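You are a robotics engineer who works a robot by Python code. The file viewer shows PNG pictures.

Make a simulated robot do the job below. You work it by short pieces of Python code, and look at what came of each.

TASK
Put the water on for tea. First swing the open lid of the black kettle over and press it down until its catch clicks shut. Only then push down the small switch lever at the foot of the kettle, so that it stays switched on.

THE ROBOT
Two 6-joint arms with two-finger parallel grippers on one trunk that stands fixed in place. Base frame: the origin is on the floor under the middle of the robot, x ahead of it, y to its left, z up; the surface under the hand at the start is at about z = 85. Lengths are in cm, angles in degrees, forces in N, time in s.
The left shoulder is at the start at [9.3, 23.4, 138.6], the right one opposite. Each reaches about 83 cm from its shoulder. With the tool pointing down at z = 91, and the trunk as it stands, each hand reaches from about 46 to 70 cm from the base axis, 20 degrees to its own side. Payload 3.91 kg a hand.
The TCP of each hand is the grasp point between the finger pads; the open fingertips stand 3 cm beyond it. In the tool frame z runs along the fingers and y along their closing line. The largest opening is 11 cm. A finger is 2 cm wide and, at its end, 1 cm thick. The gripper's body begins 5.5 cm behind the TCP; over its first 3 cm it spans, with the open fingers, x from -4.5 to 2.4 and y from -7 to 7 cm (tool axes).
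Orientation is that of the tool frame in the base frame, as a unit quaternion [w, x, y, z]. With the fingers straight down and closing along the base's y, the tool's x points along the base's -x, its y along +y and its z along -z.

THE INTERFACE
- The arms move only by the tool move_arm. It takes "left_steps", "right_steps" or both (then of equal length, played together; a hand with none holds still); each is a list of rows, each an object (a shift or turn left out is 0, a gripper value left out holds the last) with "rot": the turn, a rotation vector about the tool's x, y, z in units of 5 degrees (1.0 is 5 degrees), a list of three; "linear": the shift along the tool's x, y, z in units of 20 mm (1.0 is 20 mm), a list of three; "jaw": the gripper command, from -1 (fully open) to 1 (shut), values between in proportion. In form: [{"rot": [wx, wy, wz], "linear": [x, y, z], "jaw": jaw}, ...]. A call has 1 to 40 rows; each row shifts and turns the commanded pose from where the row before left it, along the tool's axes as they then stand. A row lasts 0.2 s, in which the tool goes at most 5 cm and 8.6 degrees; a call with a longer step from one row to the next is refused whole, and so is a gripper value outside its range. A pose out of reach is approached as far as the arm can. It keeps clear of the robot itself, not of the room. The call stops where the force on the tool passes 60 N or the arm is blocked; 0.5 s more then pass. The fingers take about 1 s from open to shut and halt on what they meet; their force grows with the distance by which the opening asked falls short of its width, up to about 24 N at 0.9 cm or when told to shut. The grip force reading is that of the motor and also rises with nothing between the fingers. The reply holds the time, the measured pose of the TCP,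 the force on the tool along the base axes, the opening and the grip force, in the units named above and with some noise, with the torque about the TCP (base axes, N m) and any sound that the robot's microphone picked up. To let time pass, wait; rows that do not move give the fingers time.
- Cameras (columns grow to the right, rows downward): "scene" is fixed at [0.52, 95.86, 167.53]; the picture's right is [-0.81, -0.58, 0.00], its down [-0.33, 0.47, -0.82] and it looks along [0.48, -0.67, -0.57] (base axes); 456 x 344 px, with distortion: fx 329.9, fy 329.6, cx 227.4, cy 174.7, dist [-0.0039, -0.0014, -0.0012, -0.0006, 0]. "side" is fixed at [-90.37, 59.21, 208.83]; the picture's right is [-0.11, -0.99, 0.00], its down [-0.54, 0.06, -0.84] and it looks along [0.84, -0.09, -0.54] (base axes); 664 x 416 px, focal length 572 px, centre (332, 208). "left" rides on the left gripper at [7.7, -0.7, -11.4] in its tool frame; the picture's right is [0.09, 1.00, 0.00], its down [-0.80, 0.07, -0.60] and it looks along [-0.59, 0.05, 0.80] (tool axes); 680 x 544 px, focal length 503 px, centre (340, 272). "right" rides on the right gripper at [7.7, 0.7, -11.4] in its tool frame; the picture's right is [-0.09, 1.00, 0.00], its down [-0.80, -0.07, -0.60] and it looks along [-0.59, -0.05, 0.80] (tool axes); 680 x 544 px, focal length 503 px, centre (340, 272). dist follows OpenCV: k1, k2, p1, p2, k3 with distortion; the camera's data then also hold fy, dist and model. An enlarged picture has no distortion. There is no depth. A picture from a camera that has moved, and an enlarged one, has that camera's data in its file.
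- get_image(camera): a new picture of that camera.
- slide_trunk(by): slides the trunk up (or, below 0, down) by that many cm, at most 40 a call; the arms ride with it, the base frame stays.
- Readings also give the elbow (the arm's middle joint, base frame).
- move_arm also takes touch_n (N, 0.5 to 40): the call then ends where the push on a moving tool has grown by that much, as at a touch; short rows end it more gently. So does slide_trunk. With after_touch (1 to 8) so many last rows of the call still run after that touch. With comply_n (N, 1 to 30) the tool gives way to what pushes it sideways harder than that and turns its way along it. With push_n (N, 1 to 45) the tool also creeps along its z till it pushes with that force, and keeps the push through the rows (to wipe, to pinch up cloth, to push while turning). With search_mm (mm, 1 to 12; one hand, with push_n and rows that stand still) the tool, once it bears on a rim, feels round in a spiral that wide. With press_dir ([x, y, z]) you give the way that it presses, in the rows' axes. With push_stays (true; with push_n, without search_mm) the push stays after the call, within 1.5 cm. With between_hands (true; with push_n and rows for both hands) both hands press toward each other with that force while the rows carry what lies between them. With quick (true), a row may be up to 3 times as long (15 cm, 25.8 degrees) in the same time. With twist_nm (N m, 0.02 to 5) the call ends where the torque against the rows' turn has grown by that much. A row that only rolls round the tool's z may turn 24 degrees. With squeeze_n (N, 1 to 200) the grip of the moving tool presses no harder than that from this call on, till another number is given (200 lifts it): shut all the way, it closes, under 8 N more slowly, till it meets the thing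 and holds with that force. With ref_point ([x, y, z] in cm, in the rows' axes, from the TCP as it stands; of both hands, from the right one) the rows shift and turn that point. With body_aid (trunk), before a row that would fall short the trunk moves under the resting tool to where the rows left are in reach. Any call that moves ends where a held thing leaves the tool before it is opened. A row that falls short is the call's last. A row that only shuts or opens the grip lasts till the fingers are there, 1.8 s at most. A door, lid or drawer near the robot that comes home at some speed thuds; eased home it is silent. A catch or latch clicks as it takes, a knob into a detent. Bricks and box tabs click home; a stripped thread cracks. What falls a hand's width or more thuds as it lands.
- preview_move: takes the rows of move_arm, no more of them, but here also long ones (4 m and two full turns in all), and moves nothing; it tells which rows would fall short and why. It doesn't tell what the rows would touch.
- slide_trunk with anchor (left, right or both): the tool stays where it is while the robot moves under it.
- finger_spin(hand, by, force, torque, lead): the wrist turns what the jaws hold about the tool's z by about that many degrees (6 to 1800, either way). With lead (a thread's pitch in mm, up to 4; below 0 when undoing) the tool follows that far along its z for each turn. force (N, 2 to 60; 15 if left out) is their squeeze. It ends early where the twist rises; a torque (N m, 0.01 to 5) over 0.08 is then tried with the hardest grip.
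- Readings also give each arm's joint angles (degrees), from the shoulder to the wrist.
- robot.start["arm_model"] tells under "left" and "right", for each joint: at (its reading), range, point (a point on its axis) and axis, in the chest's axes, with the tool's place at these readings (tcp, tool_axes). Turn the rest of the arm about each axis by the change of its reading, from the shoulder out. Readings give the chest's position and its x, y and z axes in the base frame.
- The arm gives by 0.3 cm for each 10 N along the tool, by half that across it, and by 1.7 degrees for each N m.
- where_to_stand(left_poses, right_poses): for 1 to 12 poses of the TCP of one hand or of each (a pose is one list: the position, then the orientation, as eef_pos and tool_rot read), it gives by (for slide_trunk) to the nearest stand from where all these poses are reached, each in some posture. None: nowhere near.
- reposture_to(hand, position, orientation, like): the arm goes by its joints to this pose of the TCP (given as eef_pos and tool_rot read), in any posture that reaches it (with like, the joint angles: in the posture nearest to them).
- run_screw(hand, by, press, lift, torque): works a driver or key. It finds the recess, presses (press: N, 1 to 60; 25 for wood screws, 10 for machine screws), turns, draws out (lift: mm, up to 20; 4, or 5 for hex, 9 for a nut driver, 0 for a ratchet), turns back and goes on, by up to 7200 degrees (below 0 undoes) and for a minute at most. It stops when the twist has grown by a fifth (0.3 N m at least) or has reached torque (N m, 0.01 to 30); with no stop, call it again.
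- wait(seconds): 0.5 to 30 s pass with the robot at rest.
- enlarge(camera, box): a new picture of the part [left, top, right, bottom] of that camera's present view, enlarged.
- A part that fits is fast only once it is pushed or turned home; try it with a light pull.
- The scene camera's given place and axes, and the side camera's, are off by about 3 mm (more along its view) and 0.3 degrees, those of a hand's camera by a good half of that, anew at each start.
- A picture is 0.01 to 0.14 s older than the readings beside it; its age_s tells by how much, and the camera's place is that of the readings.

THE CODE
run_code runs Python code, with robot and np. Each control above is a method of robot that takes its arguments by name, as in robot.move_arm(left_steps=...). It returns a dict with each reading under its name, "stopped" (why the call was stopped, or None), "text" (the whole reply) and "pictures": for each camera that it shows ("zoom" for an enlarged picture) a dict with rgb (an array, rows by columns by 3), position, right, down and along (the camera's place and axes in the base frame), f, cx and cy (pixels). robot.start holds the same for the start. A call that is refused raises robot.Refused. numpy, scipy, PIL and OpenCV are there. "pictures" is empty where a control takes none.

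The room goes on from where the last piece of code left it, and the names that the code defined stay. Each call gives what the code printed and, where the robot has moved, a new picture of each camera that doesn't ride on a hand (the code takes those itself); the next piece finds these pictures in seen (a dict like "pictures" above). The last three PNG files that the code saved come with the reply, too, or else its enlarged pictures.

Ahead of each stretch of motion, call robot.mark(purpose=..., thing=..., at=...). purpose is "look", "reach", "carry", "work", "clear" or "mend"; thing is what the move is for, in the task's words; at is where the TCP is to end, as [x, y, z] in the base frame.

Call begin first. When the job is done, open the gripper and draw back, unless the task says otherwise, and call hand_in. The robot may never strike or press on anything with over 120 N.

Request:
begin()

```text
The code runs in /workdir/runs/start0.
time_s: 0.0
left_eef_pos: [19.94, 30.86, 144.11]
left_tool_rot: [-0.001, 0.0, 1.0, -0.001]
left_force: [-0.6, 0.1, -0.3]
left_moment: [-0.01, 0.0, 0.01]
left_finger_gap: 10.99
left_finger_force: 0.0
left_joint angles: [47.0, 134.4, 0.0, 137.3, -26.8, 94.5, -137.2]
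left_elbow: [-2.32, 49.46, 158.95]
right_eef_pos: [59.21, 11.48, 144.22]
right_tool_rot: [-0.002, 0.0, 1.0, -0.001]
right_force: [-0.4, 0.5, 0.1]
right_moment: [0.02, 0.0, 0.02]
right_finger_gap: 10.98
right_finger_force: 0.0
right_joint angles: [117.2, -11.0, 0.0, 9.3, 27.2, -115.4, 37.1]
right_elbow: [37.07, -4.28, 152.43]
trunk travel left (down, up): [-87.6, 6.4]
chest position: [0.41, 0.44, 138.17]
chest axes: [[1.0, 0.0004, -0.0031], [-0.0004, 1.0, -0.0024], [0.0031, 0.0024, 1.0]]
at 0 s; pictures: scene, side
```

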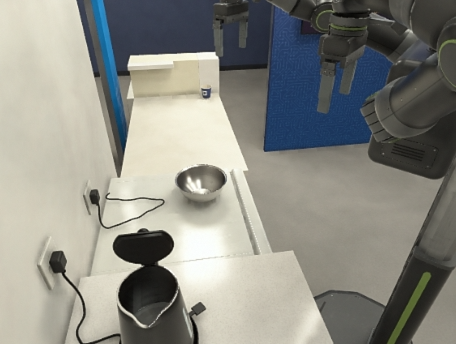

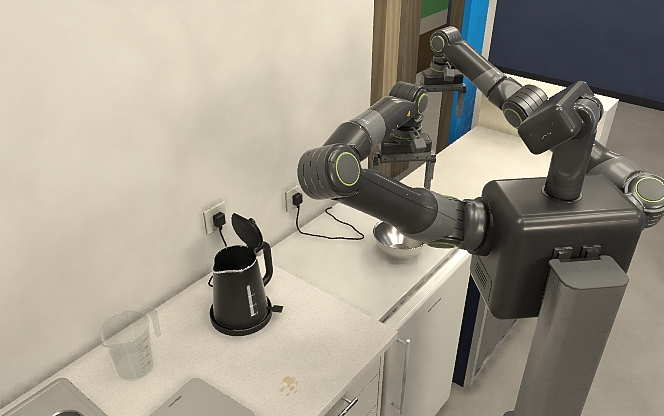

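```python
from PIL import Image
import json
print(robot.start.keys())
print(robot.start["arm_model"])
for k,p in robot.start["pictures"].items():
    print(k,{a:b for a,b in p.items() if a!='rgb'})
z1=robot.enlarge(camera="scene",box=[95,220,225,344])['pictures']['zoom']
z2=robot.enlarge(camera="side",box=[185,200,315,345])['pictures']['zoom']
for z in (z1,z2): print({a:b for a,b in z.items() if a!='rgb'}, z['rgb'].shape)
Image.fromarray(z1['rgb']).save('z1.png');Image.fromarray(z2['rgb']).save('z2.png')
l0=robot.get_image(camera="left")['pictures']['left']
Image.fromarray(l0['rgb']).save('l0.png')
```

```text
dict_keys(['stopped', 'text', 'time_s', 'left_eef_pos', 'left_tool_rot', 'left_force', 'left_moment', 'left_finger_gap', 'left_finger_force', 'left_joint angles', 'left_elbow', 'right_eef_pos', 'right_tool_rot', 'right_force', 'right_moment', 'right_finger_gap', 'right_finger_force', 'right_joint angles', 'right_elbow', 'trunk travel left (down, up)', 'chest position', 'chest axes', 'pictures', 'arm_model'])
{'left': {'at': [47.02, 134.42, 0.0, 137.33, -26.82, 94.52, -137.22], 'range': [[-66.0, 170.0], [-23.0, 147.0], [0.0, 0.0], [2.0, 144.0], [-164.0, 164.0], [-115.0, 115.0], [-172.0, 172.0]], 'point': [[7.58, 16.16, 0.08], [8.84, 23.03, 0.64], [4.97, 30.93, 6.37], [-2.7, 48.99, 21.17], [4.59, 43.46, 23.69], [19.02, 30.11, 25.27], [19.05, 30.13, 19.77]], 'axis': [[0.0008, -0.9683, -0.2498], [0.6796, -0.1827, 0.7105], [0.0, 0.0, 0.0], [0.6343, 0.6329, -0.444], [-0.7316, 0.6771, -0.08], [0.6789, 0.7342, 0.0064], [-0.0052, -0.0039, 1.0]], 'slides': [False, False, False, False, False, False, False], 'tcp': [19.12, 30.18, 6.27], 'tool_axes': [[-1.0, -0.0005, -0.0052], [-0.0005, 1.0, 0.0039], [0.0052, 0.0039, -1.0]]}, 'right': {'at': [117.21, -11.01, 0.0, 9.28, 27.23,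 -115.43, 37.15], 'range': [[-66.0, 170.0], [-23.0, 147.0], [0.0, 0.0], [2.0, 144.0], [-164.0, 164.0], [-115.0, 115.0], [-172.0, 172.0]], 'point': [[7.58, -16.84, 0.0], [9.11, -23.22, 2.44], [17.54, -17.8, 5.57], [36.29, -4.72, 14.6], [44.12, 0.07, 17.01], [58.29, 10.81, 25.56], [58.31, 10.82, 20.06]], 'axis': [[-0.0007, -0.9695, 0.245], [0.4599, -0.2179, -0.8608], [0.0, 0.0, 0.0], [0.3793, -0.8283, 0.4123], [0.7182, 0.5445, 0.4332], [0.6041, -0.7969, 0.0], [0.0033, 0.0026, -1.0]], 'slides': [False, False, False, False, False, False, False], 'tcp': [58.35, 10.86, 6.56], 'tool_axes': [[-1.0, -0.0003, -0.0033], [-0.0003, 1.0, 0.0026], [0.0033, 0.0026, -1.0]]}}
scene {'position': array([  0.52,  95.86, 167.53]), 'right': array([-0.8147, -0.5799,  0.    ]), 'down': array([-0.3313,  0.4655, -0.8207]), 'along': array([ 0.476 , -0.6686, -0.5713]), 'f': 329.9, 'cx': 227.4, 'cy': 174.7, 'fy': 329.6, 'dist': array([-0.0039, -0.0014, -0.0012, -0.0006,  0.    ]), 'model': 'radial', 'age_s': 0.074}
right {'position': array([ 51.56,  12.4 , 155.55]), 'right': array([ 0.0871,  0.9962, -0.0013]), 'down': array([ 0.8041, -0.0695,  0.5904]), 'along': array([ 0.5881, -0.0524, -0.8071]), 'f': 502.7, 'cx': 340.0, 'cy': 272.0, 'age_s': 0.02}
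left {'position': array([ 12.3 ,  30.21, 155.39]), 'right': array([-8.830e-02,  9.961e-01, -5.000e-04]), 'down': array([0.8011, 0.0713, 0.5943]), 'along': array([ 0.592 ,  0.0521, -0.8043]), 'f': 502.7, 'cx': 340.0, 'cy': 272.0, 'age_s': 0.039}
side {'position': array([-90.37,  59.21, 208.83]), 'right': array([-0.1065, -0.9943,  0.    ]), 'down': array([-0.5389,  0.0577, -0.8404]), 'along': array([ 0.8356, -0.0895, -0.5419]), 'f': 571.5, 'cx': 332.0, 'cy': 208.0, 'age_s': 0.071}
{'position': array([  0.52,  95.86, 167.53]), 'right': array([-0.8147, -0.5799,  0.    ]), 'down': array([-0.3313,  0.4655, -0.8207]), 'along': array([ 0.476 , -0.6686, -0.5713]), 'f': 917.8, 'cx': 415.8, 'cy': -126.4, 'age_s': 0.074} (347, 456, 3)
{'position': array([-90.37,  59.21, 208.83]), 'right': array([-0.1065, -0.9943,  0.    ]), 'down': array([-0.5389,  0.0577, -0.8404]), 'along': array([ 0.8356, -0.0895, -0.5419]), 'f': 1639.5, 'cx': 567.3, 'cy': 23.0, 'age_s': 0.071} (416, 664, 3)
at 0 s; pictures: z1.png, z2.png, l0.png
```

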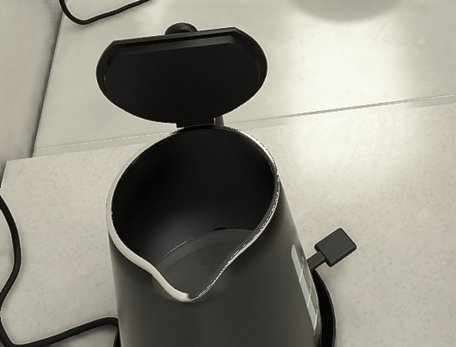

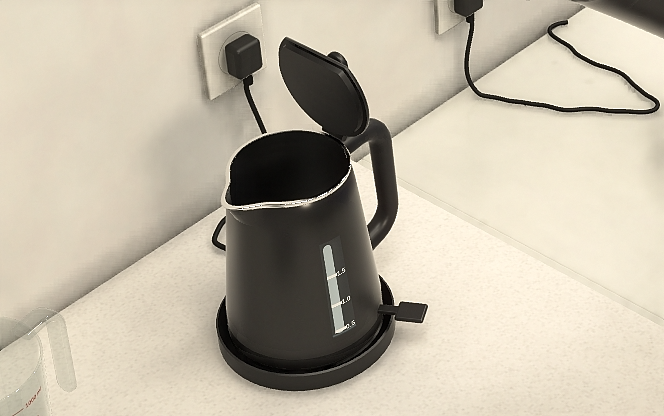

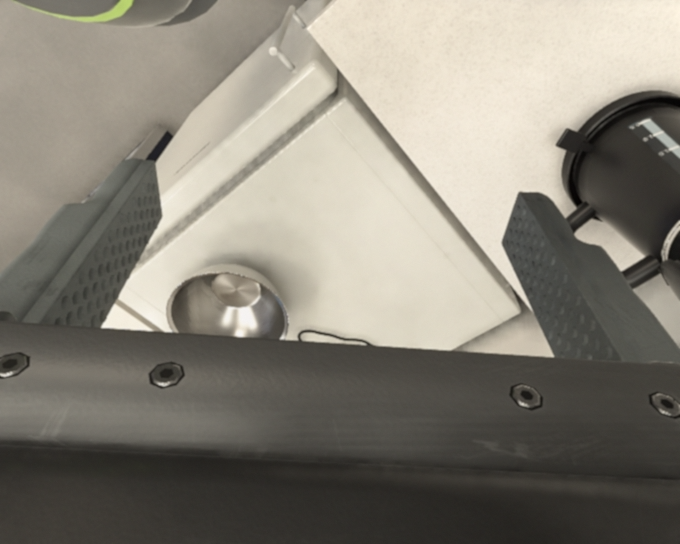

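```python
def zoom(cam,box,name,scale=2):
    z=robot.enlarge(camera=cam,box=box)['pictures']['zoom']
    im=Image.fromarray(z['rgb'])
    a=np.asarray(im).astype(float)/255
    a=(a**0.6*255).astype(np.uint8)
    im=Image.fromarray(a).resize((im.width*scale,im.height*scale),Image.BICUBIC)
    im.save(name)
    z=dict(z); z['s']=scale; z['img']=im
    print(name,{a:b for a,b in z.items() if a not in('rgb','img')}, z['rgb'].shape)
    return z
A=zoom("scene",[100,222,200,297],'A.png')
B=zoom("side",[200,205,300,275],'B.png')
C=zoom("scene",[110,265,215,344],'C.png')
```

```text
A.png {'position': array([  0.52,  95.86, 167.53]), 'right': array([-0.8147, -0.5799,  0.    ]), 'down': array([-0.3313,  0.4655, -0.8207]), 'along': array([ 0.476 , -0.6686, -0.5713]), 'f': 1501.0, 'cx': 580.4, 'cy': -213.6, 'age_s': 0.074, 's': 2} (347, 456, 3)
B.png {'position': array([-90.37,  59.21, 208.83]), 'right': array([-0.1065, -0.9943,  0.    ]), 'down': array([-0.5389,  0.0577, -0.8404]), 'along': array([ 0.8356, -0.0895, -0.5419]), 'f': 3396.2, 'cx': 819.3, 'cy': 17.8, 'age_s': 0.071, 's': 2} (416, 664, 3)
C.png {'position': array([  0.52,  95.86, 167.53]), 'right': array([-0.8147, -0.5799,  0.    ]), 'down': array([-0.3313,  0.4655, -0.8207]), 'along': array([ 0.476 , -0.6686, -0.5713]), 'f': 1429.3, 'cx': 509.4, 'cy': -391.1, 'age_s': 0.074, 's': 2} (347, 456, 3)
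at 0 s; pictures: A.png, B.png, C.png
```

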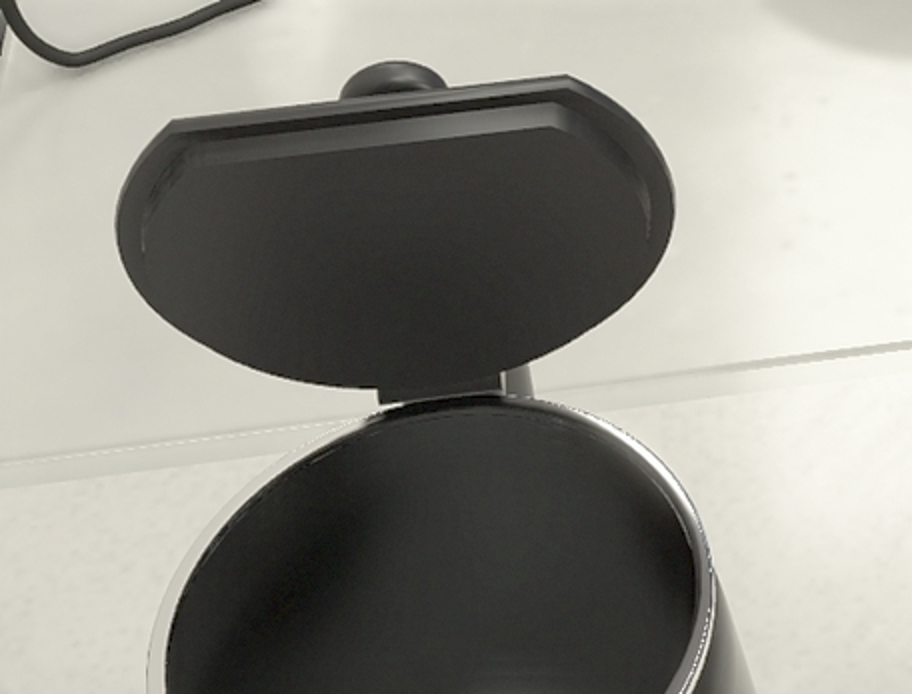

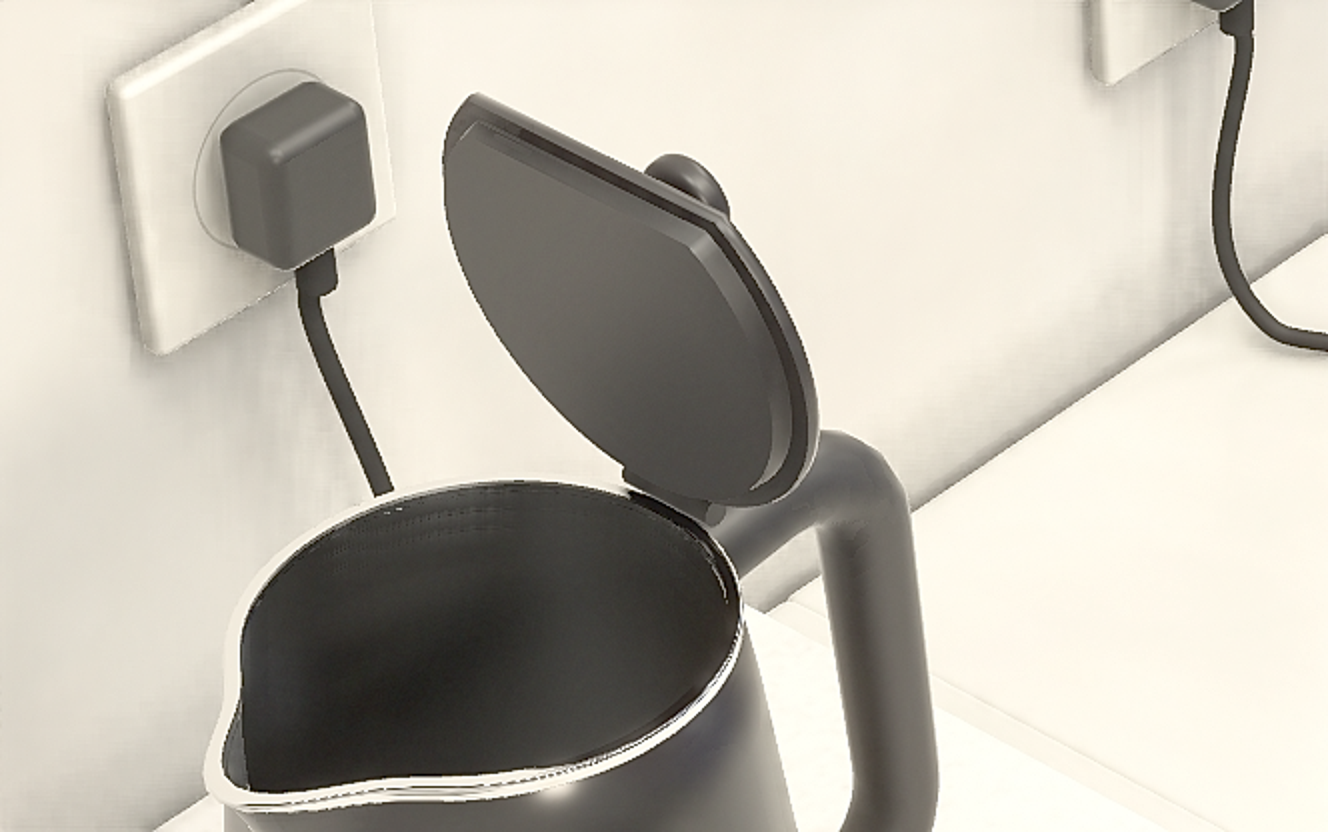

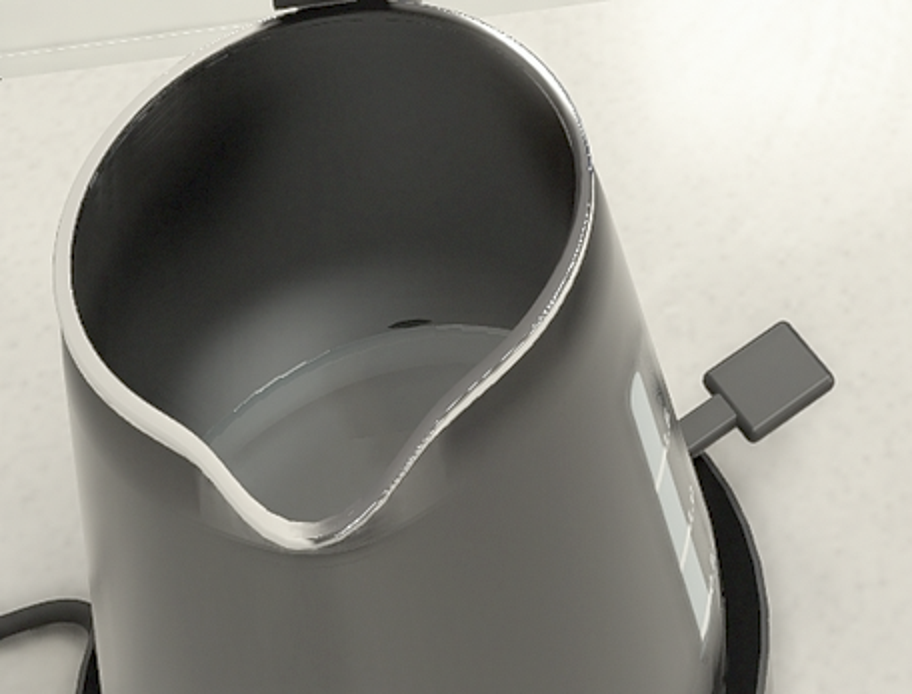

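```python
D=zoom("side",[205,275,305,345],'D.png')
E=zoom("left",[540,80,680,300],'E.png')
```

```text
D.png {'position': array([-90.37,  59.21, 208.83]), 'right': array([-0.1065, -0.9943,  0.    ]), 'down': array([-0.5389,  0.0577, -0.8404]), 'along': array([ 0.8356, -0.0895, -0.5419]), 'f': 3396.2, 'cx': 789.6, 'cy': -398.2, 'age_s': 0.071, 's': 2} (416, 664, 3)
E.png {'position': array([ 12.3 ,  30.21, 155.39]), 'right': array([-8.830e-02,  9.961e-01, -5.000e-04]), 'down': array([0.8011, 0.0713, 0.5943]), 'along': array([ 0.592 ,  0.0521, -0.8043]), 'f': 1243.1, 'cx': -160.7, 'cy': 474.8, 'age_s': 0.039, 's': 2} (544, 680, 3)
at 0 s; pictures: D.png, E.png
```

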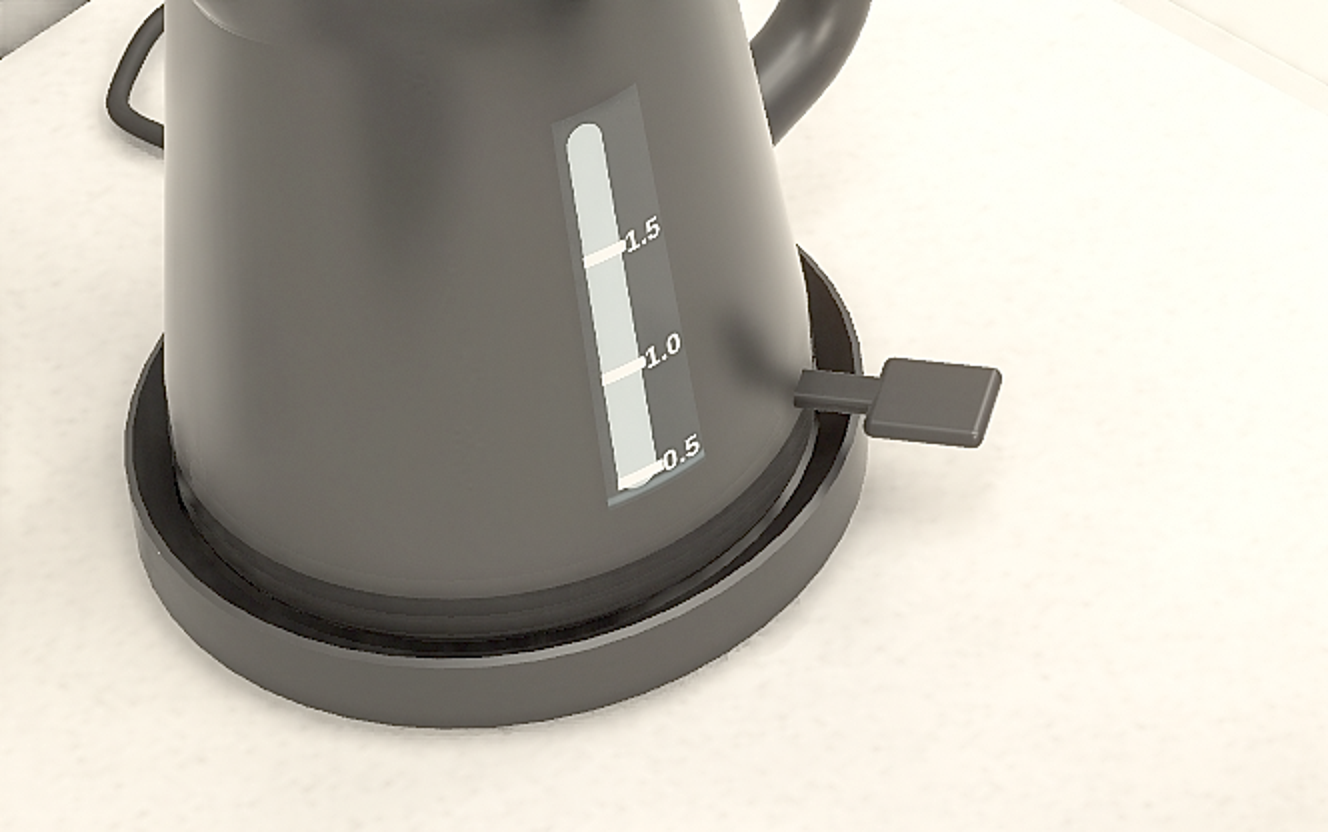

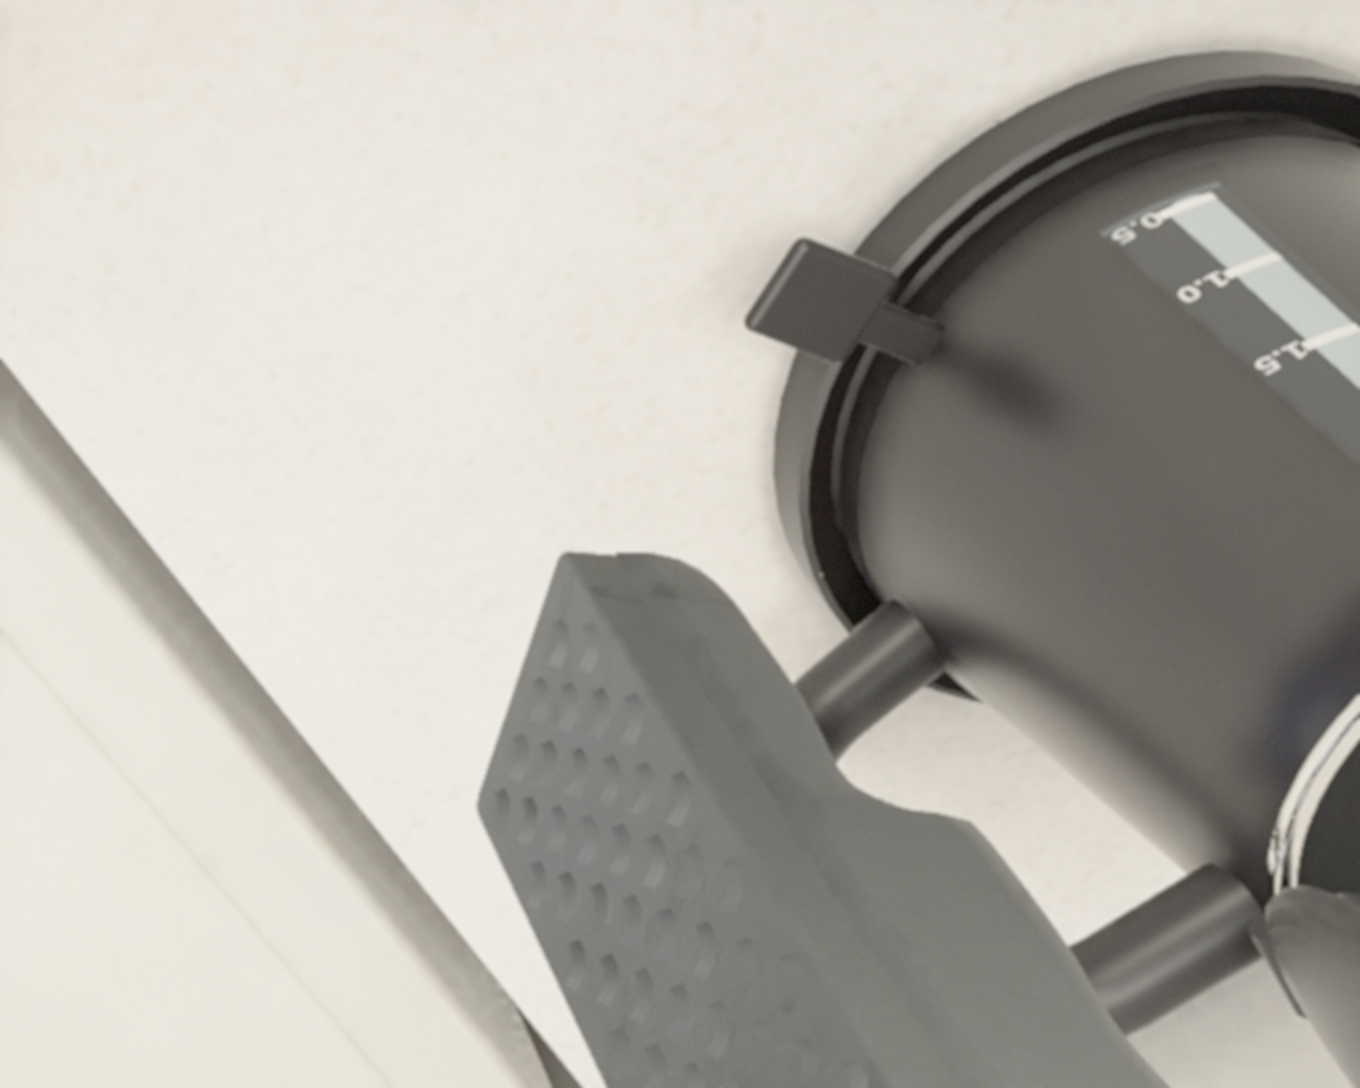

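```python
np.set_printoptions(precision=2,suppress=True)
def ray(z,u,v):
    s=z.get('s',1)
    u=(u+0.5)/s-0.5 if s!=1 else u; v=(v+0.5)/s-0.5 if s!=1 else v
    d=z['along']+z['right']*(u-z['cx'])/z['f']+z['down']*(v-z['cy'])/z.get('fy',z['f'])
    return np.array(z['position'],float), d/np.linalg.norm(d)
def tri(*obs):
    M=np.zeros((3,3));b=np.zeros(3);rs=[]
    for z,u,v in obs:
        o,d=ray(z,u,v);P=np.eye(3)-np.outer(d,d);M+=P;b+=P@o;rs.append((o,P))
    p=np.linalg.solve(M,b)
    return p,[round(float(np.linalg.norm(P@(p-o))),2) for o,P in rs]
def onz(z,u,v,h):
    o,d=ray(z,u,v);return o+d*(h-o[2])/d[2]
def proj(z,p):
    q=np.array(p)-z['position'];s=z.get('s',1)
    u=z['cx']+z['f']*(q@z['right'])/(q@z['along']);v=z['cy']+z.get('fy',z['f'])*(q@z['down'])/(q@z['along'])
    return np.array([(u+0.5)*s-0.5,(v+0.5)*s-0.5])
pts={
'lidL':tri((A,173,120),(B,475,94)),
'lidR':tri((A,568,76),(B,722,215)),
'innerR':tri((A,553,127),(B,690,248)),
'knob':tri((A,394,85),(B,686,190)),
'hingeL':tri((A,379,396),(B,625,474)),
'hingeR':tri((A,503,385),(B,714,514)),
'spout':tri((C,310,545),(B,215,795)),
'lev_out_far':tri((C,786,322),(D,1000,369),(E,748,322)),
'lev_out_near':tri((C,832,377),(D,980,437),(E,803,241)),
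'lev_in_near':tri((C,752,432),(D,867,428),(E,897,277)),
'lev_in_far':tri((C,706,375),(D,888,359),(E,840,362)),
}
for k,v in pts.items(): print(k,v)
```

```text
lidL (array([ 42.36,  71.84, 123.2 ]), [0.18, 0.18])
lidR (array([ 36.78,  66.19, 123.17]), [0.13, 0.13])
innerR (array([ 36.57,  66.95, 122.45]), [0.12, 0.12])
knob (array([ 41.39,  67.17, 120.92]), [0.23, 0.23])
hingeL (array([ 41.39,  69.22, 112.84]), [0.17, 0.17])
hingeR (array([ 39.52,  67.18, 112.74]), [0.03, 0.03])
spout (array([ 30.74,  78.13, 112.44]), [0.15, 0.15])
lev_out_far (array([34.6 , 59.79, 94.75]), [0.16, 0.3, 0.2])
lev_out_near (array([32.41, 60.4 , 94.7 ]), [0.15, 0.25, 0.15])
lev_in_near (array([33.1 , 63.07, 94.7 ]), [0.19, 0.29, 0.14])
lev_in_far (array([35.37, 62.48, 94.75]), [0.21, 0.32, 0.19])
at 0 s; pictures: none, as the robot has not moved
```

```python
from scipy.optimize import least_squares
rimobs=[(C,55,270),(C,70,195),(C,120,115),(C,200,45),(C,470,18),(C,540,70),(C,585,140),(C,590,220),(C,62,330),
(B,232,620),(B,290,548),(B,400,490),(B,520,478),(B,610,486),(B,730,555),(B,745,615),(B,715,690),(B,640,752)]
def res(p,obs): return [np.linalg.norm(onz(z,u,v,p[2])[:2]-p[:2])-p[3] for z,u,v in obs]
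r=least_squares(res,[36,72,112,6],args=(rimobs,));print('rim',r.x,np.round(r.fun,2))
rim=r.x
baseobs=[(D,126,440),(D,150,545),(D,280,640),(D,450,665),(D,650,632),(D,800,530),(D,858,350),(D,810,258),(E,812,440),(E,822,575),(E,900,268),(E,1000,160),(E,1130,92),(E,1270,73)]
r=least_squares(res,[36,72,93,9],args=(baseobs,));print('base top',r.x,np.round(r.fun,2))
bobs=[(D,150,600),(D,280,700),(D,450,727),(D,650,693),(D,800,598),(E,775,450),(E,860,248),(E,1000,120),(E,1130,62),(E,1240,50)]
r=least_squares(res,[36,72,90,9],args=(bobs,));print('base bottom',r.x,np.round(r.fun,2))
S=robot.start['pictures']['scene'];T=robot.start['pictures']['side']
print('plug1',tri((S,58,261),(T,219,219)),'plug2',tri((S,94,196),(T,297,198)))
print('plate',tri((S,50,236),(T,224.5,201)),tri((S,38,264),(T,203,212)))
print('handle top root',tri((B,735,550),(E,1235,910)),'low root',tri((D,762,100),(E,915,640)))
F=zoom("side",[225,208,280,255],'F.png')
G=zoom("scene",[108,222,180,272],'G.png')
```

```text
rim [ 36.48  72.34 112.13   5.98] [-0.09  0.    0.11  0.33  0.19 -0.02  0.01 -0.02 -0.11  0.07 -0.    0.07
 -0.21 -0.16 -0.09 -0.15 -0.05  0.12]
base top [36.87 72.44 92.76  9.09] [ 0.03  0.1  -0.05 -0.24 -0.06 -0.14 -0.18 -0.09  0.07  0.08 -0.01  0.31
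  0.25 -0.05]
base bottom [37.12 72.49 91.    9.43] [ 0.01  0.05 -0.07  0.01 -0.08 -0.03  0.03  0.11  0.07 -0.11]
plug1 (array([ 58.35,  78.11, 110.98]), [0.21, 0.21]) plug2 (array([ 83.45,  53.13, 101.35]), [0.12, 0.12])
plate (array([ 62.38,  76.29, 114.82]), [0.15, 0.15]) (array([ 56.46,  82.25, 115.17]), [0.31, 0.31])
handle top root (array([ 40.81,  66.94, 110.83]), [0.16, 0.16]) low root (array([41.75, 65.58, 97.8 ]), [0.09, 0.09])
F.png {'position': array([-90.37,  59.21, 208.83]), 'right': array([-0.11, -0.99,  0.  ]), 'down': array([-0.54,  0.06, -0.84]), 'along': array([ 0.84, -0.09, -0.54]), 'f': 5058.2, 'cx': 1035.7, 'cy': 0.0, 'age_s': 0.071, 's': 2} (416, 664, 3)
G.png {'position': array([  0.52,  95.86, 167.53]), 'right': array([-0.81, -0.58,  0.  ]), 'down': array([-0.33,  0.47, -0.82]), 'along': array([ 0.48, -0.67, -0.57]), 'f': 2088.3, 'cx': 756.2, 'cy': -285.5, 'age_s': 0.074, 's': 2} (347, 456, 3)
at 0 s; pictures: F.png, G.png
```

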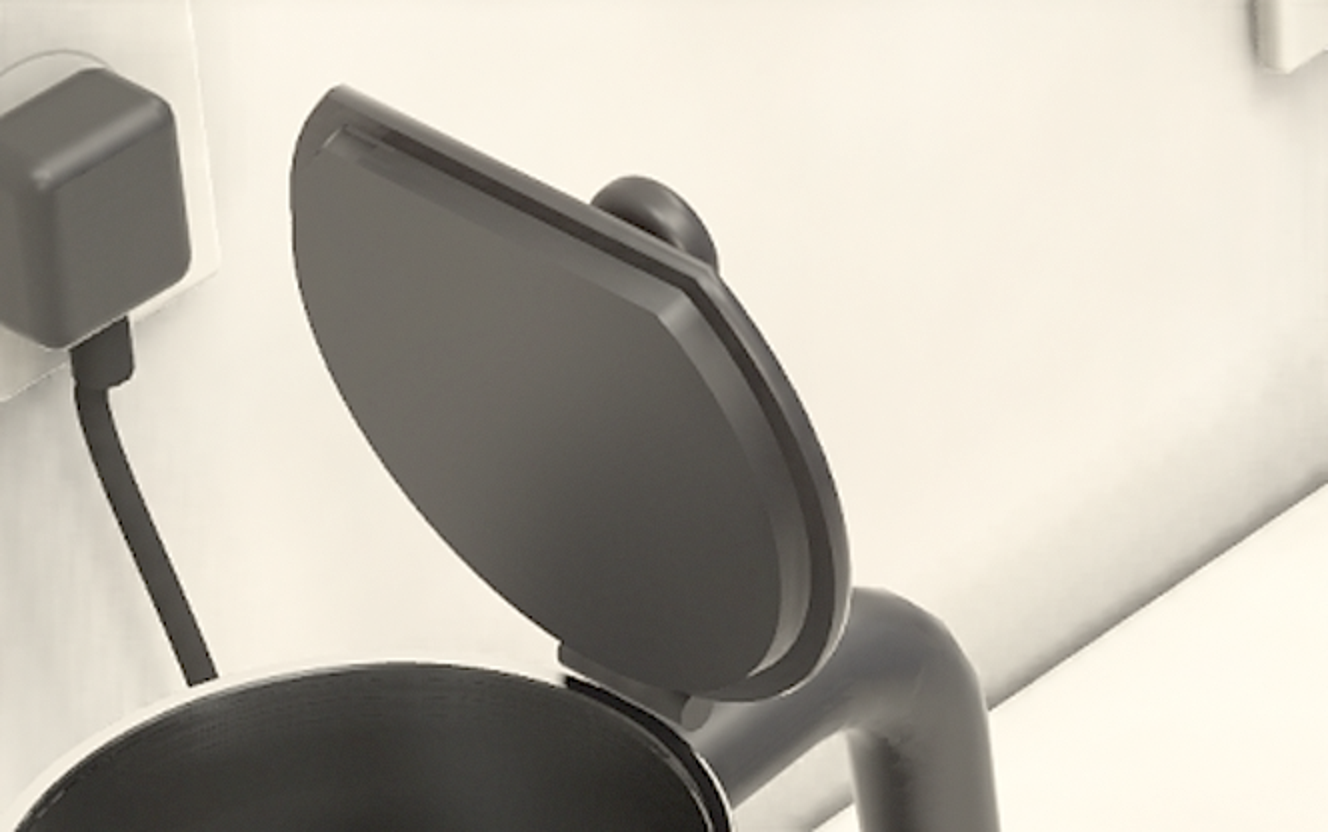

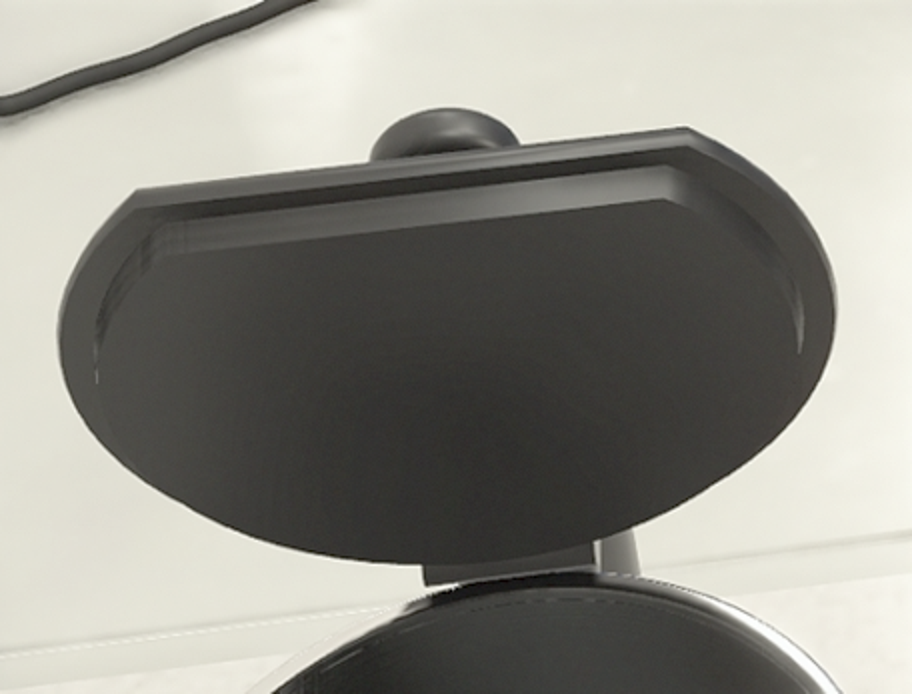

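```python
from scipy.spatial.transform import Rotation as Ro, Slerp
def q2R(q): return Ro.from_quat([q[1],q[2],q[3],q[0]])
def R2q(R): q=R.as_quat(); return [q[3],q[0],q[1],q[2]]
def Rdown(xdeg,tilt=0):
    a=np.radians(xdeg);x=np.array([np.cos(a),np.sin(a),0]);z=np.array([0,0,-1.]);y=np.cross(z,x)
    return Ro.from_matrix(np.c_[x,y,z])*Ro.from_rotvec([0,np.radians(tilt),0])
def rows_from(p0,R0,poses):
    rows=[]
    for it in poses:
        p,R=it[0],it[1]
        r={'linear':(R0.inv().apply(np.array(p)-p0)/2).tolist(),'rot':(np.degrees((R0.inv()*R).as_rotvec())/5).tolist()}
        if len(it)>2 and it[2] is not None: r['jaw']=float(it[2])
        rows.append(r);p0,R0=np.array(p),R
    return rows
st=robot.start
def cur(s): return np.array(s['left_eef_pos'],float),q2R(s['left_tool_rot'])
H=np.array([40.65,68.05,112.75]); U=np.array([np.cos(np.radians(134.8)),np.sin(np.radians(134.8)),0]); Z=np.array([0,0,1.]); W=np.cross(U,Z)
def onplane(z,u,v,p,n):
    o,d=ray(z,u,v);return o+d*((p-o)@n)/(d@n)
def loc(p): return np.array([(p-H)@U,(p-H)@W,(p-H)@Z])
print('knob',loc(onplane(F,655,235,H,W)),loc(tri((F,655,235),(G,444,152))[0]))
print('corners',loc(tri((F,340,86),(G,136,189))[0]),loc(tri((F,711,266),(G,687,127))[0]))
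print('hinge end',loc(tri((F,695,715),(G,600,560))[0]))
# arm model
AM=st['arm_model']['left'];cp=np.array(st['chest position']);ca=np.array(st['chest axes'])
def fk(q):
    Rm=np.eye(3);t=np.zeros(3);pts=[]
    for i in range(7):
        pt=np.array(AM['point'][i]);ax=np.array(AM['axis'][i]);pts.append(Rm@pt+t)
        if np.linalg.norm(ax)<.5: continue
        Ri=Ro.from_rotvec(ax/np.linalg.norm(ax)*np.radians(q[i]-AM['at'][i])).as_matrix()
        t=t+Rm@(pt-Ri@pt);Rm=Rm@Ri
    p=Rm@np.array(AM['tcp'])+t;Rt=Rm@np.array(AM['tool_axes']).T
    return cp+ca.T@p,Ro.from_matrix(ca.T@Rt),[cp+ca.T@x for x in pts]
def ik(p,R,q0):
    def f(q):
        a,b,_=fk(q);return np.r_[a-p,(b*R.inv()).as_rotvec()*30,(q-q0)*1e-3]
    return least_squares(f,q0).x
p0,R0=cur(st)
for yaw in (134.8,314.8):
    P1=H-2.0*U+18.5*Z
    poses=[(p0+(P1-p0)*s,Rdown(180+(yaw-180)*s)) for s in np.linspace(0,1,9)[1:]]
    poses+=[(H-1*U+11.7*Z,Rdown(yaw)),(H+5*U+9.5*Z,Rdown(yaw)),(H+7.8*U+3*Z,Rdown(yaw))]
    poses+=[(np.array([33,62,120.]),Rdown((yaw+255)/2,-12)),(np.array([33,58,110.]),Rdown(255,-25)),(np.array([33.5,60,96.]),Rdown(255,-25))]
    q=np.array(st['left_joint angles'])
    for p,R in poses:
        q=ik(p,R,q);print(p,q.round(0),fk(q)[2][3])
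    print(robot.preview_move(left_steps=rows_from(p0,R0,poses))['text'])
print(Rdown(255,-25).as_matrix())
```

```text
knob [-1.13  0.    7.78] [-1.22 -0.04  7.95]
corners [ 1.41  3.93 10.41] [ 1.3  -4.05 10.36]
hinge end [ 0.21 -1.46 -0.02]
[ 22.7   35.33 142.5 ] [  53.  107.    0.  134.  -38.  112. -125.] [  9.23  56.67 150.02]
[ 25.47  39.8  140.9 ] [  42.  107.    0.  128.  -48.  113. -141.] [  9.49  56.73 149.78]
[ 28.23  44.27 139.29] [  32.  107.    0.  119.  -58.  112. -159.] [  9.68  56.8  149.52]
[ 31.    48.75 137.68] [  23.  107.    0.  109.  -65.  110. -178.] [  9.81  56.86 149.26]
[ 33.76  53.22 136.07] [  15.  107.    0.   99.  -70.  106. -196.] [  9.89  56.92 149.03]
[ 36.53  57.69 134.47] [   9.  107.    0.   90.  -73.  100. -212.] [  9.94  56.97 148.83]
[ 39.29  62.16 132.86] [  18.   96.    0.   82.  -86.  108. -224.] [ 12.    58.19 142.68]
[ 42.06  66.63 131.25] [  34.   83.    0.   67. -108.  118. -242.] [ 17.79  57.43 137.17]
[ 41.35  67.34 124.45] [  21.   83.    0.   70. -103.  107. -241.] [ 15.04  57.92 135.46]
[ 37.13  71.6  122.25] [   8.   89.    0.   65.  -94.   96. -248.] [ 11.35  58.52 138.15]
[ 35.15  73.58 115.75] [   2.   85.    0.   62.  -95.   89. -253.] [ 10.33  58.47 135.36]
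[ 33.  62. 120.] [ -24.  107.    0.   90.  -73.   61. -171.] [  9.79  57.25 147.73]
[ 33.  58. 110.] [ -52.  123.    0.  115. -123.   40.  -48.] [ 16.88  54.1  152.38]
[33.5 60.  96. ] [ -94.  156.    0.   94. -176.   18.   35.] [ 33.63  45.01 141.29]
left hand would fall short: row 1, 2, 3, 4, 5, 6, 7, 8, 9, 10, 11, 12, 13, 14 (row 1: joint 5 at its end (1 is at the shoulder); short by 2.1 cm and 2.0 degrees; another posture of the arm reaches the last pose; with body_aid the robot looks for a place from which the rows are in reach)
[ 22.7   35.33 142.5 ] [  53.  107.    0.  134.  -38.  112. -103.] [  9.23  56.67 150.02]
[ 25.47  39.8  140.9 ] [ 42. 107.   0. 128. -48. 113. -96.] [  9.49  56.73 149.78]
[ 28.23  44.27 139.29] [ 32. 107.   0. 119. -58. 112. -92.] [  9.68  56.8  149.52]
[ 31.    48.75 137.68] [ 23. 107.  -0. 109. -65. 110. -88.] [  9.81  56.86 149.26]
[ 33.76  53.22 136.07] [ 15. 107.   0.  99. -70. 106. -83.] [  9.89  56.92 149.03]
[ 36.53  57.69 134.47] [  9. 107.   0.  90. -73. 100. -77.] [  9.94  56.97 148.83]
[ 39.29  62.16 132.86] [ 18.  96.   0.  82. -86. 108. -66.] [ 11.99  58.19 142.69]
[ 42.06  66.63 131.25] [  34.   83.    0.   67. -108.  118.  -62.] [ 17.78  57.43 137.17]
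[ 41.35  67.34 124.45] [  21.   83.    0.   70. -103.  107.  -61.] [ 15.03  57.92 135.47]
[ 37.13  71.6  122.25] [  7.  89.   0.  65. -93.  96. -68.] [ 11.35  58.52 138.16]
[ 35.15  73.58 115.75] [  2.  85.   0.  62. -95.  89. -73.] [ 10.32  58.47 135.36]
[ 33.  62. 120.] [-20. 107.   0.  97. -86.  75. -69.] [  9.84  57.22 147.85]
[ 33.  58. 110.] [ -52.  124.    0.  115. -123.   40.  -48.] [ 16.88  54.1  152.39]
[33.5 60.  96. ] [ -94.  156.    0.   94. -176.   18.   35.] [ 33.63  45.01 141.29]
left hand would fall short: row 1, 2, 3, 4, 5, 6, 7, 8, 9, 10, 11, 12, 13, 14 (row 1: joint 5 at its end (1 is at the shoulder); short by 2.1 cm and 7.0 degrees; another posture of the arm reaches the last pose; with body_aid the robot looks for a place from which the rows are in reach)
[[-0.23 -0.97  0.11]
 [-0.88  0.26  0.41]
 [-0.42  0.   -0.91]]
at 0 s; pictures: scene, side
```

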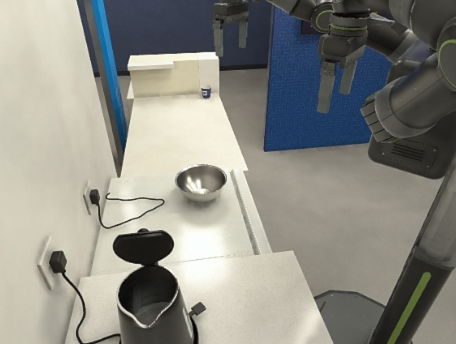

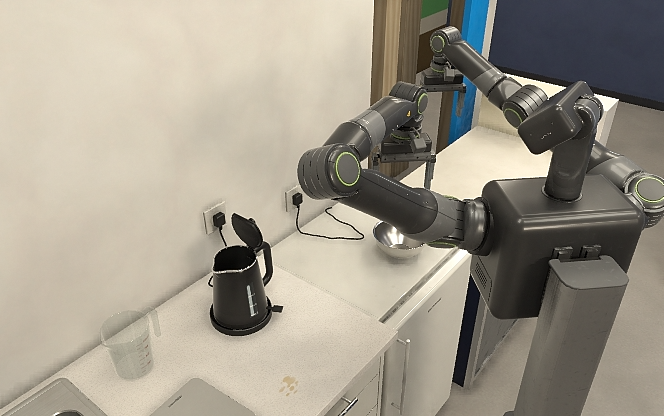

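```python
lo=np.array([r[0] for r in AM['range']]);hi=np.array([r[1] for r in AM['range']])
def chk(poses,q):
    for it in poses:
        p,R=it[0],it[1]
        q=ik(p,R,q);a,b,pp=fk(q)
        print(p,q.round(0),'elb',pp[3].round(0),'err %.2f'%np.linalg.norm(a-p),'marg %.0f'%np.delete(np.minimum(q-lo,hi-q),2).min())
    return q
qg=np.array([25,75,0,70,-105,105,-60.])
yaw=314.8
for tilt in (0,-10,-20):
    R=Rdown(yaw,tilt);zt=R.apply([0,0,1])
    print('tilt',tilt,zt)
    tips=[H-2*U+13*Z,H-1*U+8.7*Z,H+5*U+6.5*Z,H+7.8*U+0.5*Z]
    poses=[(t-3*zt,R) for t in tips]
    poses+=[(np.array([35,70,122.]),Rdown(300,tilt)),(np.array([34,62,122.]),Rdown(280,-15)),(np.array([33,57,112.]),Rdown(260,-22)),(np.array([33.5,60,96.]),Rdown(255,-22))]
    chk(poses,qg)
qs=np.array(st['left_joint angles'])
q1=ik(H-2*U+16*Z,Rdown(yaw),qg)
for s in np.linspace(0,1,11):
    a,b,pp=fk(qs+(q1-qs)*s);print(a,b.apply([0,0,1]),pp[3])
```

```text
tilt 0 [ 0.  0. -1.]
[ 42.06  66.63 128.75] [  29.   83.   -0.   69. -106.  114.  -61.] elb [ 17.  58. 136.] err 0.00 marg 1
[ 41.35  67.34 124.45] [  21.   83.   -0.   70. -103.  107.  -61.] elb [ 15.  58. 135.] err 0.00 marg 8
[ 37.13  71.6  122.25] [  7.  89.  -0.  65. -93.  96. -68.] elb [ 11.  59. 138.] err 0.00 marg 19
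[ 35.15  73.58 116.25] [  2.  86.  -0.  62. -94.  89. -73.] elb [ 10.  58. 136.] err 0.00 marg 26
[ 35.  70. 122.] [-22. 107.  -0.  72. -67.  75. -83.] elb [ 10.  57. 148.] err 0.03 marg 40
[ 34.  62. 122.] [-16. 107.   0.  98. -89.  79. -72.] elb [ 10.  57. 148.] err 2.14 marg 36
[ 33.  57. 112.] [ -27.   99.    0.  117. -117.   69.  -67.] elb [  7.  58. 143.] err 0.00 marg 27
[33.5 60.  96. ] [ -14.   57.    0.   98. -146.   77.  -98.] elb [  3.  53. 120.] err 0.00 marg 18
tilt -10 [-0.12  0.12 -0.98]
[ 42.43  66.26 128.7 ] [  35.   77.    0.   70. -122.  123.  -63.] elb [ 20.  57. 134.] err 0.00 marg -8
[ 41.72  66.97 124.4 ] [  27.   77.    0.   72. -118.  116.  -61.] elb [ 18.  57. 133.] err 0.00 marg -1
[ 37.49  71.23 122.2 ] [  14.   84.    0.   69. -109.  105.  -65.] elb [ 13.  58. 136.] err 0.00 marg 10
[ 35.52  73.22 116.2 ] [   7.   82.    0.   66. -109.   97.  -68.] elb [ 12.  58. 134.] err 0.00 marg 18
[ 35.  70. 122.] [-10. 100.   0.  78. -88.  86. -73.] elb [  9.  58. 144.] err 0.00 marg 29
[ 34.  62. 122.] [-16. 107.   0.  98. -89.  79. -72.] elb [ 10.  57. 148.] err 2.14 marg 36
[ 33.  57. 112.] [ -27.   99.    0.  117. -117.   69.  -67.] elb [  7.  58. 143.] err 0.00 marg 27
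[33.5 60.  96. ] [ -14.   57.    0.   98. -146.   77.  -98.] elb [  3.  53. 120.] err 0.00 marg 18
tilt -20 [-0.24  0.24 -0.94]
[ 42.78  65.9  128.57] [  39.   71.    0.   72. -138.  130.  -67.] elb [ 23.  55. 132.] err 0.00 marg -15
[ 42.08  66.61 124.27] [  32.   71.    0.   73. -135.  124.  -65.] elb [ 21.  56. 131.] err 0.00 marg -9
[ 37.85  70.87 122.07] [  20.   79.    0.   71. -125.  114.  -66.] elb [ 16.  58. 133.] err 0.00 marg 1
[ 35.88  72.86 116.07] [  12.   77.    0.   69. -124.  105.  -66.] elb [ 14.  58. 131.] err 0.00 marg 10
[ 35.  70. 122.] [  -1.   93.    0.   83. -105.   97.  -69.] elb [ 10.  59. 140.] err 0.00 marg 18
[ 34.  62. 122.] [-16. 107.   0.  98. -89.  79. -72.] elb [ 10.  57. 148.] err 2.14 marg 36
[ 33.  57. 112.] [ -40.  115.    0.  116. -113.   51.  -58.] elb [ 13.  56. 151.] err 0.00 marg 26
[33.5 60.  96. ] [ -94.  155.    0.   93. -183.   14.   40.] elb [ 33.  46. 142.] err 0.00 marg -28
[ 19.55  30.63 144.32] [ 0.  0. -1.] [ -2.23  49.49 159.23]
[ 23.58  33.03 146.28] [ 0.09 -0.01 -1.  ] [  0.15  51.31 157.98]
[ 27.5   35.92 147.8 ] [ 0.17 -0.03 -0.98] [  2.49  52.95 156.45]
[ 31.21  39.32 148.71] [ 0.24 -0.03 -0.97] [  4.77  54.37 154.65]
[ 34.61  43.17 148.81] [ 0.28 -0.03 -0.96] [  6.96  55.57 152.6 ]
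[ 37.59  47.37 147.97] [ 0.3  -0.02 -0.95] [  9.04  56.53 150.33]
[ 40.03  51.76 146.08] [ 0.3  -0.01 -0.95] [ 10.96  57.26 147.84]
[ 41.8   56.1  143.11] [ 0.26  0.   -0.96] [ 12.73  57.74 145.18]
[ 42.78  60.18 139.13] [ 0.2   0.01 -0.98] [ 14.3   57.96 142.37]
[ 42.89  63.76 134.27] [ 0.12  0.01 -0.99] [ 15.68  57.92 139.44]
[ 42.06  66.63 128.75] [ 0.  0. -1.] [ 16.85  57.62 136.42]
at 0 s; pictures: none, as the robot has not moved
```

```python
g1=zoom("scene",[280,0,420,120],'g1.png')
g2=zoom("side",[355,75,475,195],'g2.png')
g3=zoom("side",[240,225,310,320],'g3.png')
```

```text
g1.png {'position': array([  0.52,  95.86, 167.53]), 'right': array([-0.81, -0.58,  0.  ]), 'down': array([-0.33,  0.47, -0.82]), 'along': array([ 0.48, -0.67, -0.57]), 'f': 951.3, 'cx': -126.5, 'cy': 504.6, 'age_s': 0.074, 's': 2} (347, 456, 3)
g2.png {'position': array([-90.37,  59.21, 208.83]), 'right': array([-0.11, -0.99,  0.  ]), 'down': array([-0.54,  0.06, -0.84]), 'along': array([ 0.84, -0.09, -0.54]), 'f': 1981.1, 'cx': 44.3, 'cy': 461.1, 'age_s': 0.071, 's': 2} (416, 664, 3)
g3.png {'position': array([-90.37,  59.21, 208.83]), 'right': array([-0.11, -0.99,  0.  ]), 'down': array([-0.54,  0.06, -0.84]), 'along': array([ 0.84, -0.09, -0.54]), 'f': 2502.5, 'cx': 581.6, 'cy': -74.4, 'age_s': 0.071, 's': 2} (416, 664, 3)
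at 0 s; pictures: g1.png, g2.png, g3.png
```

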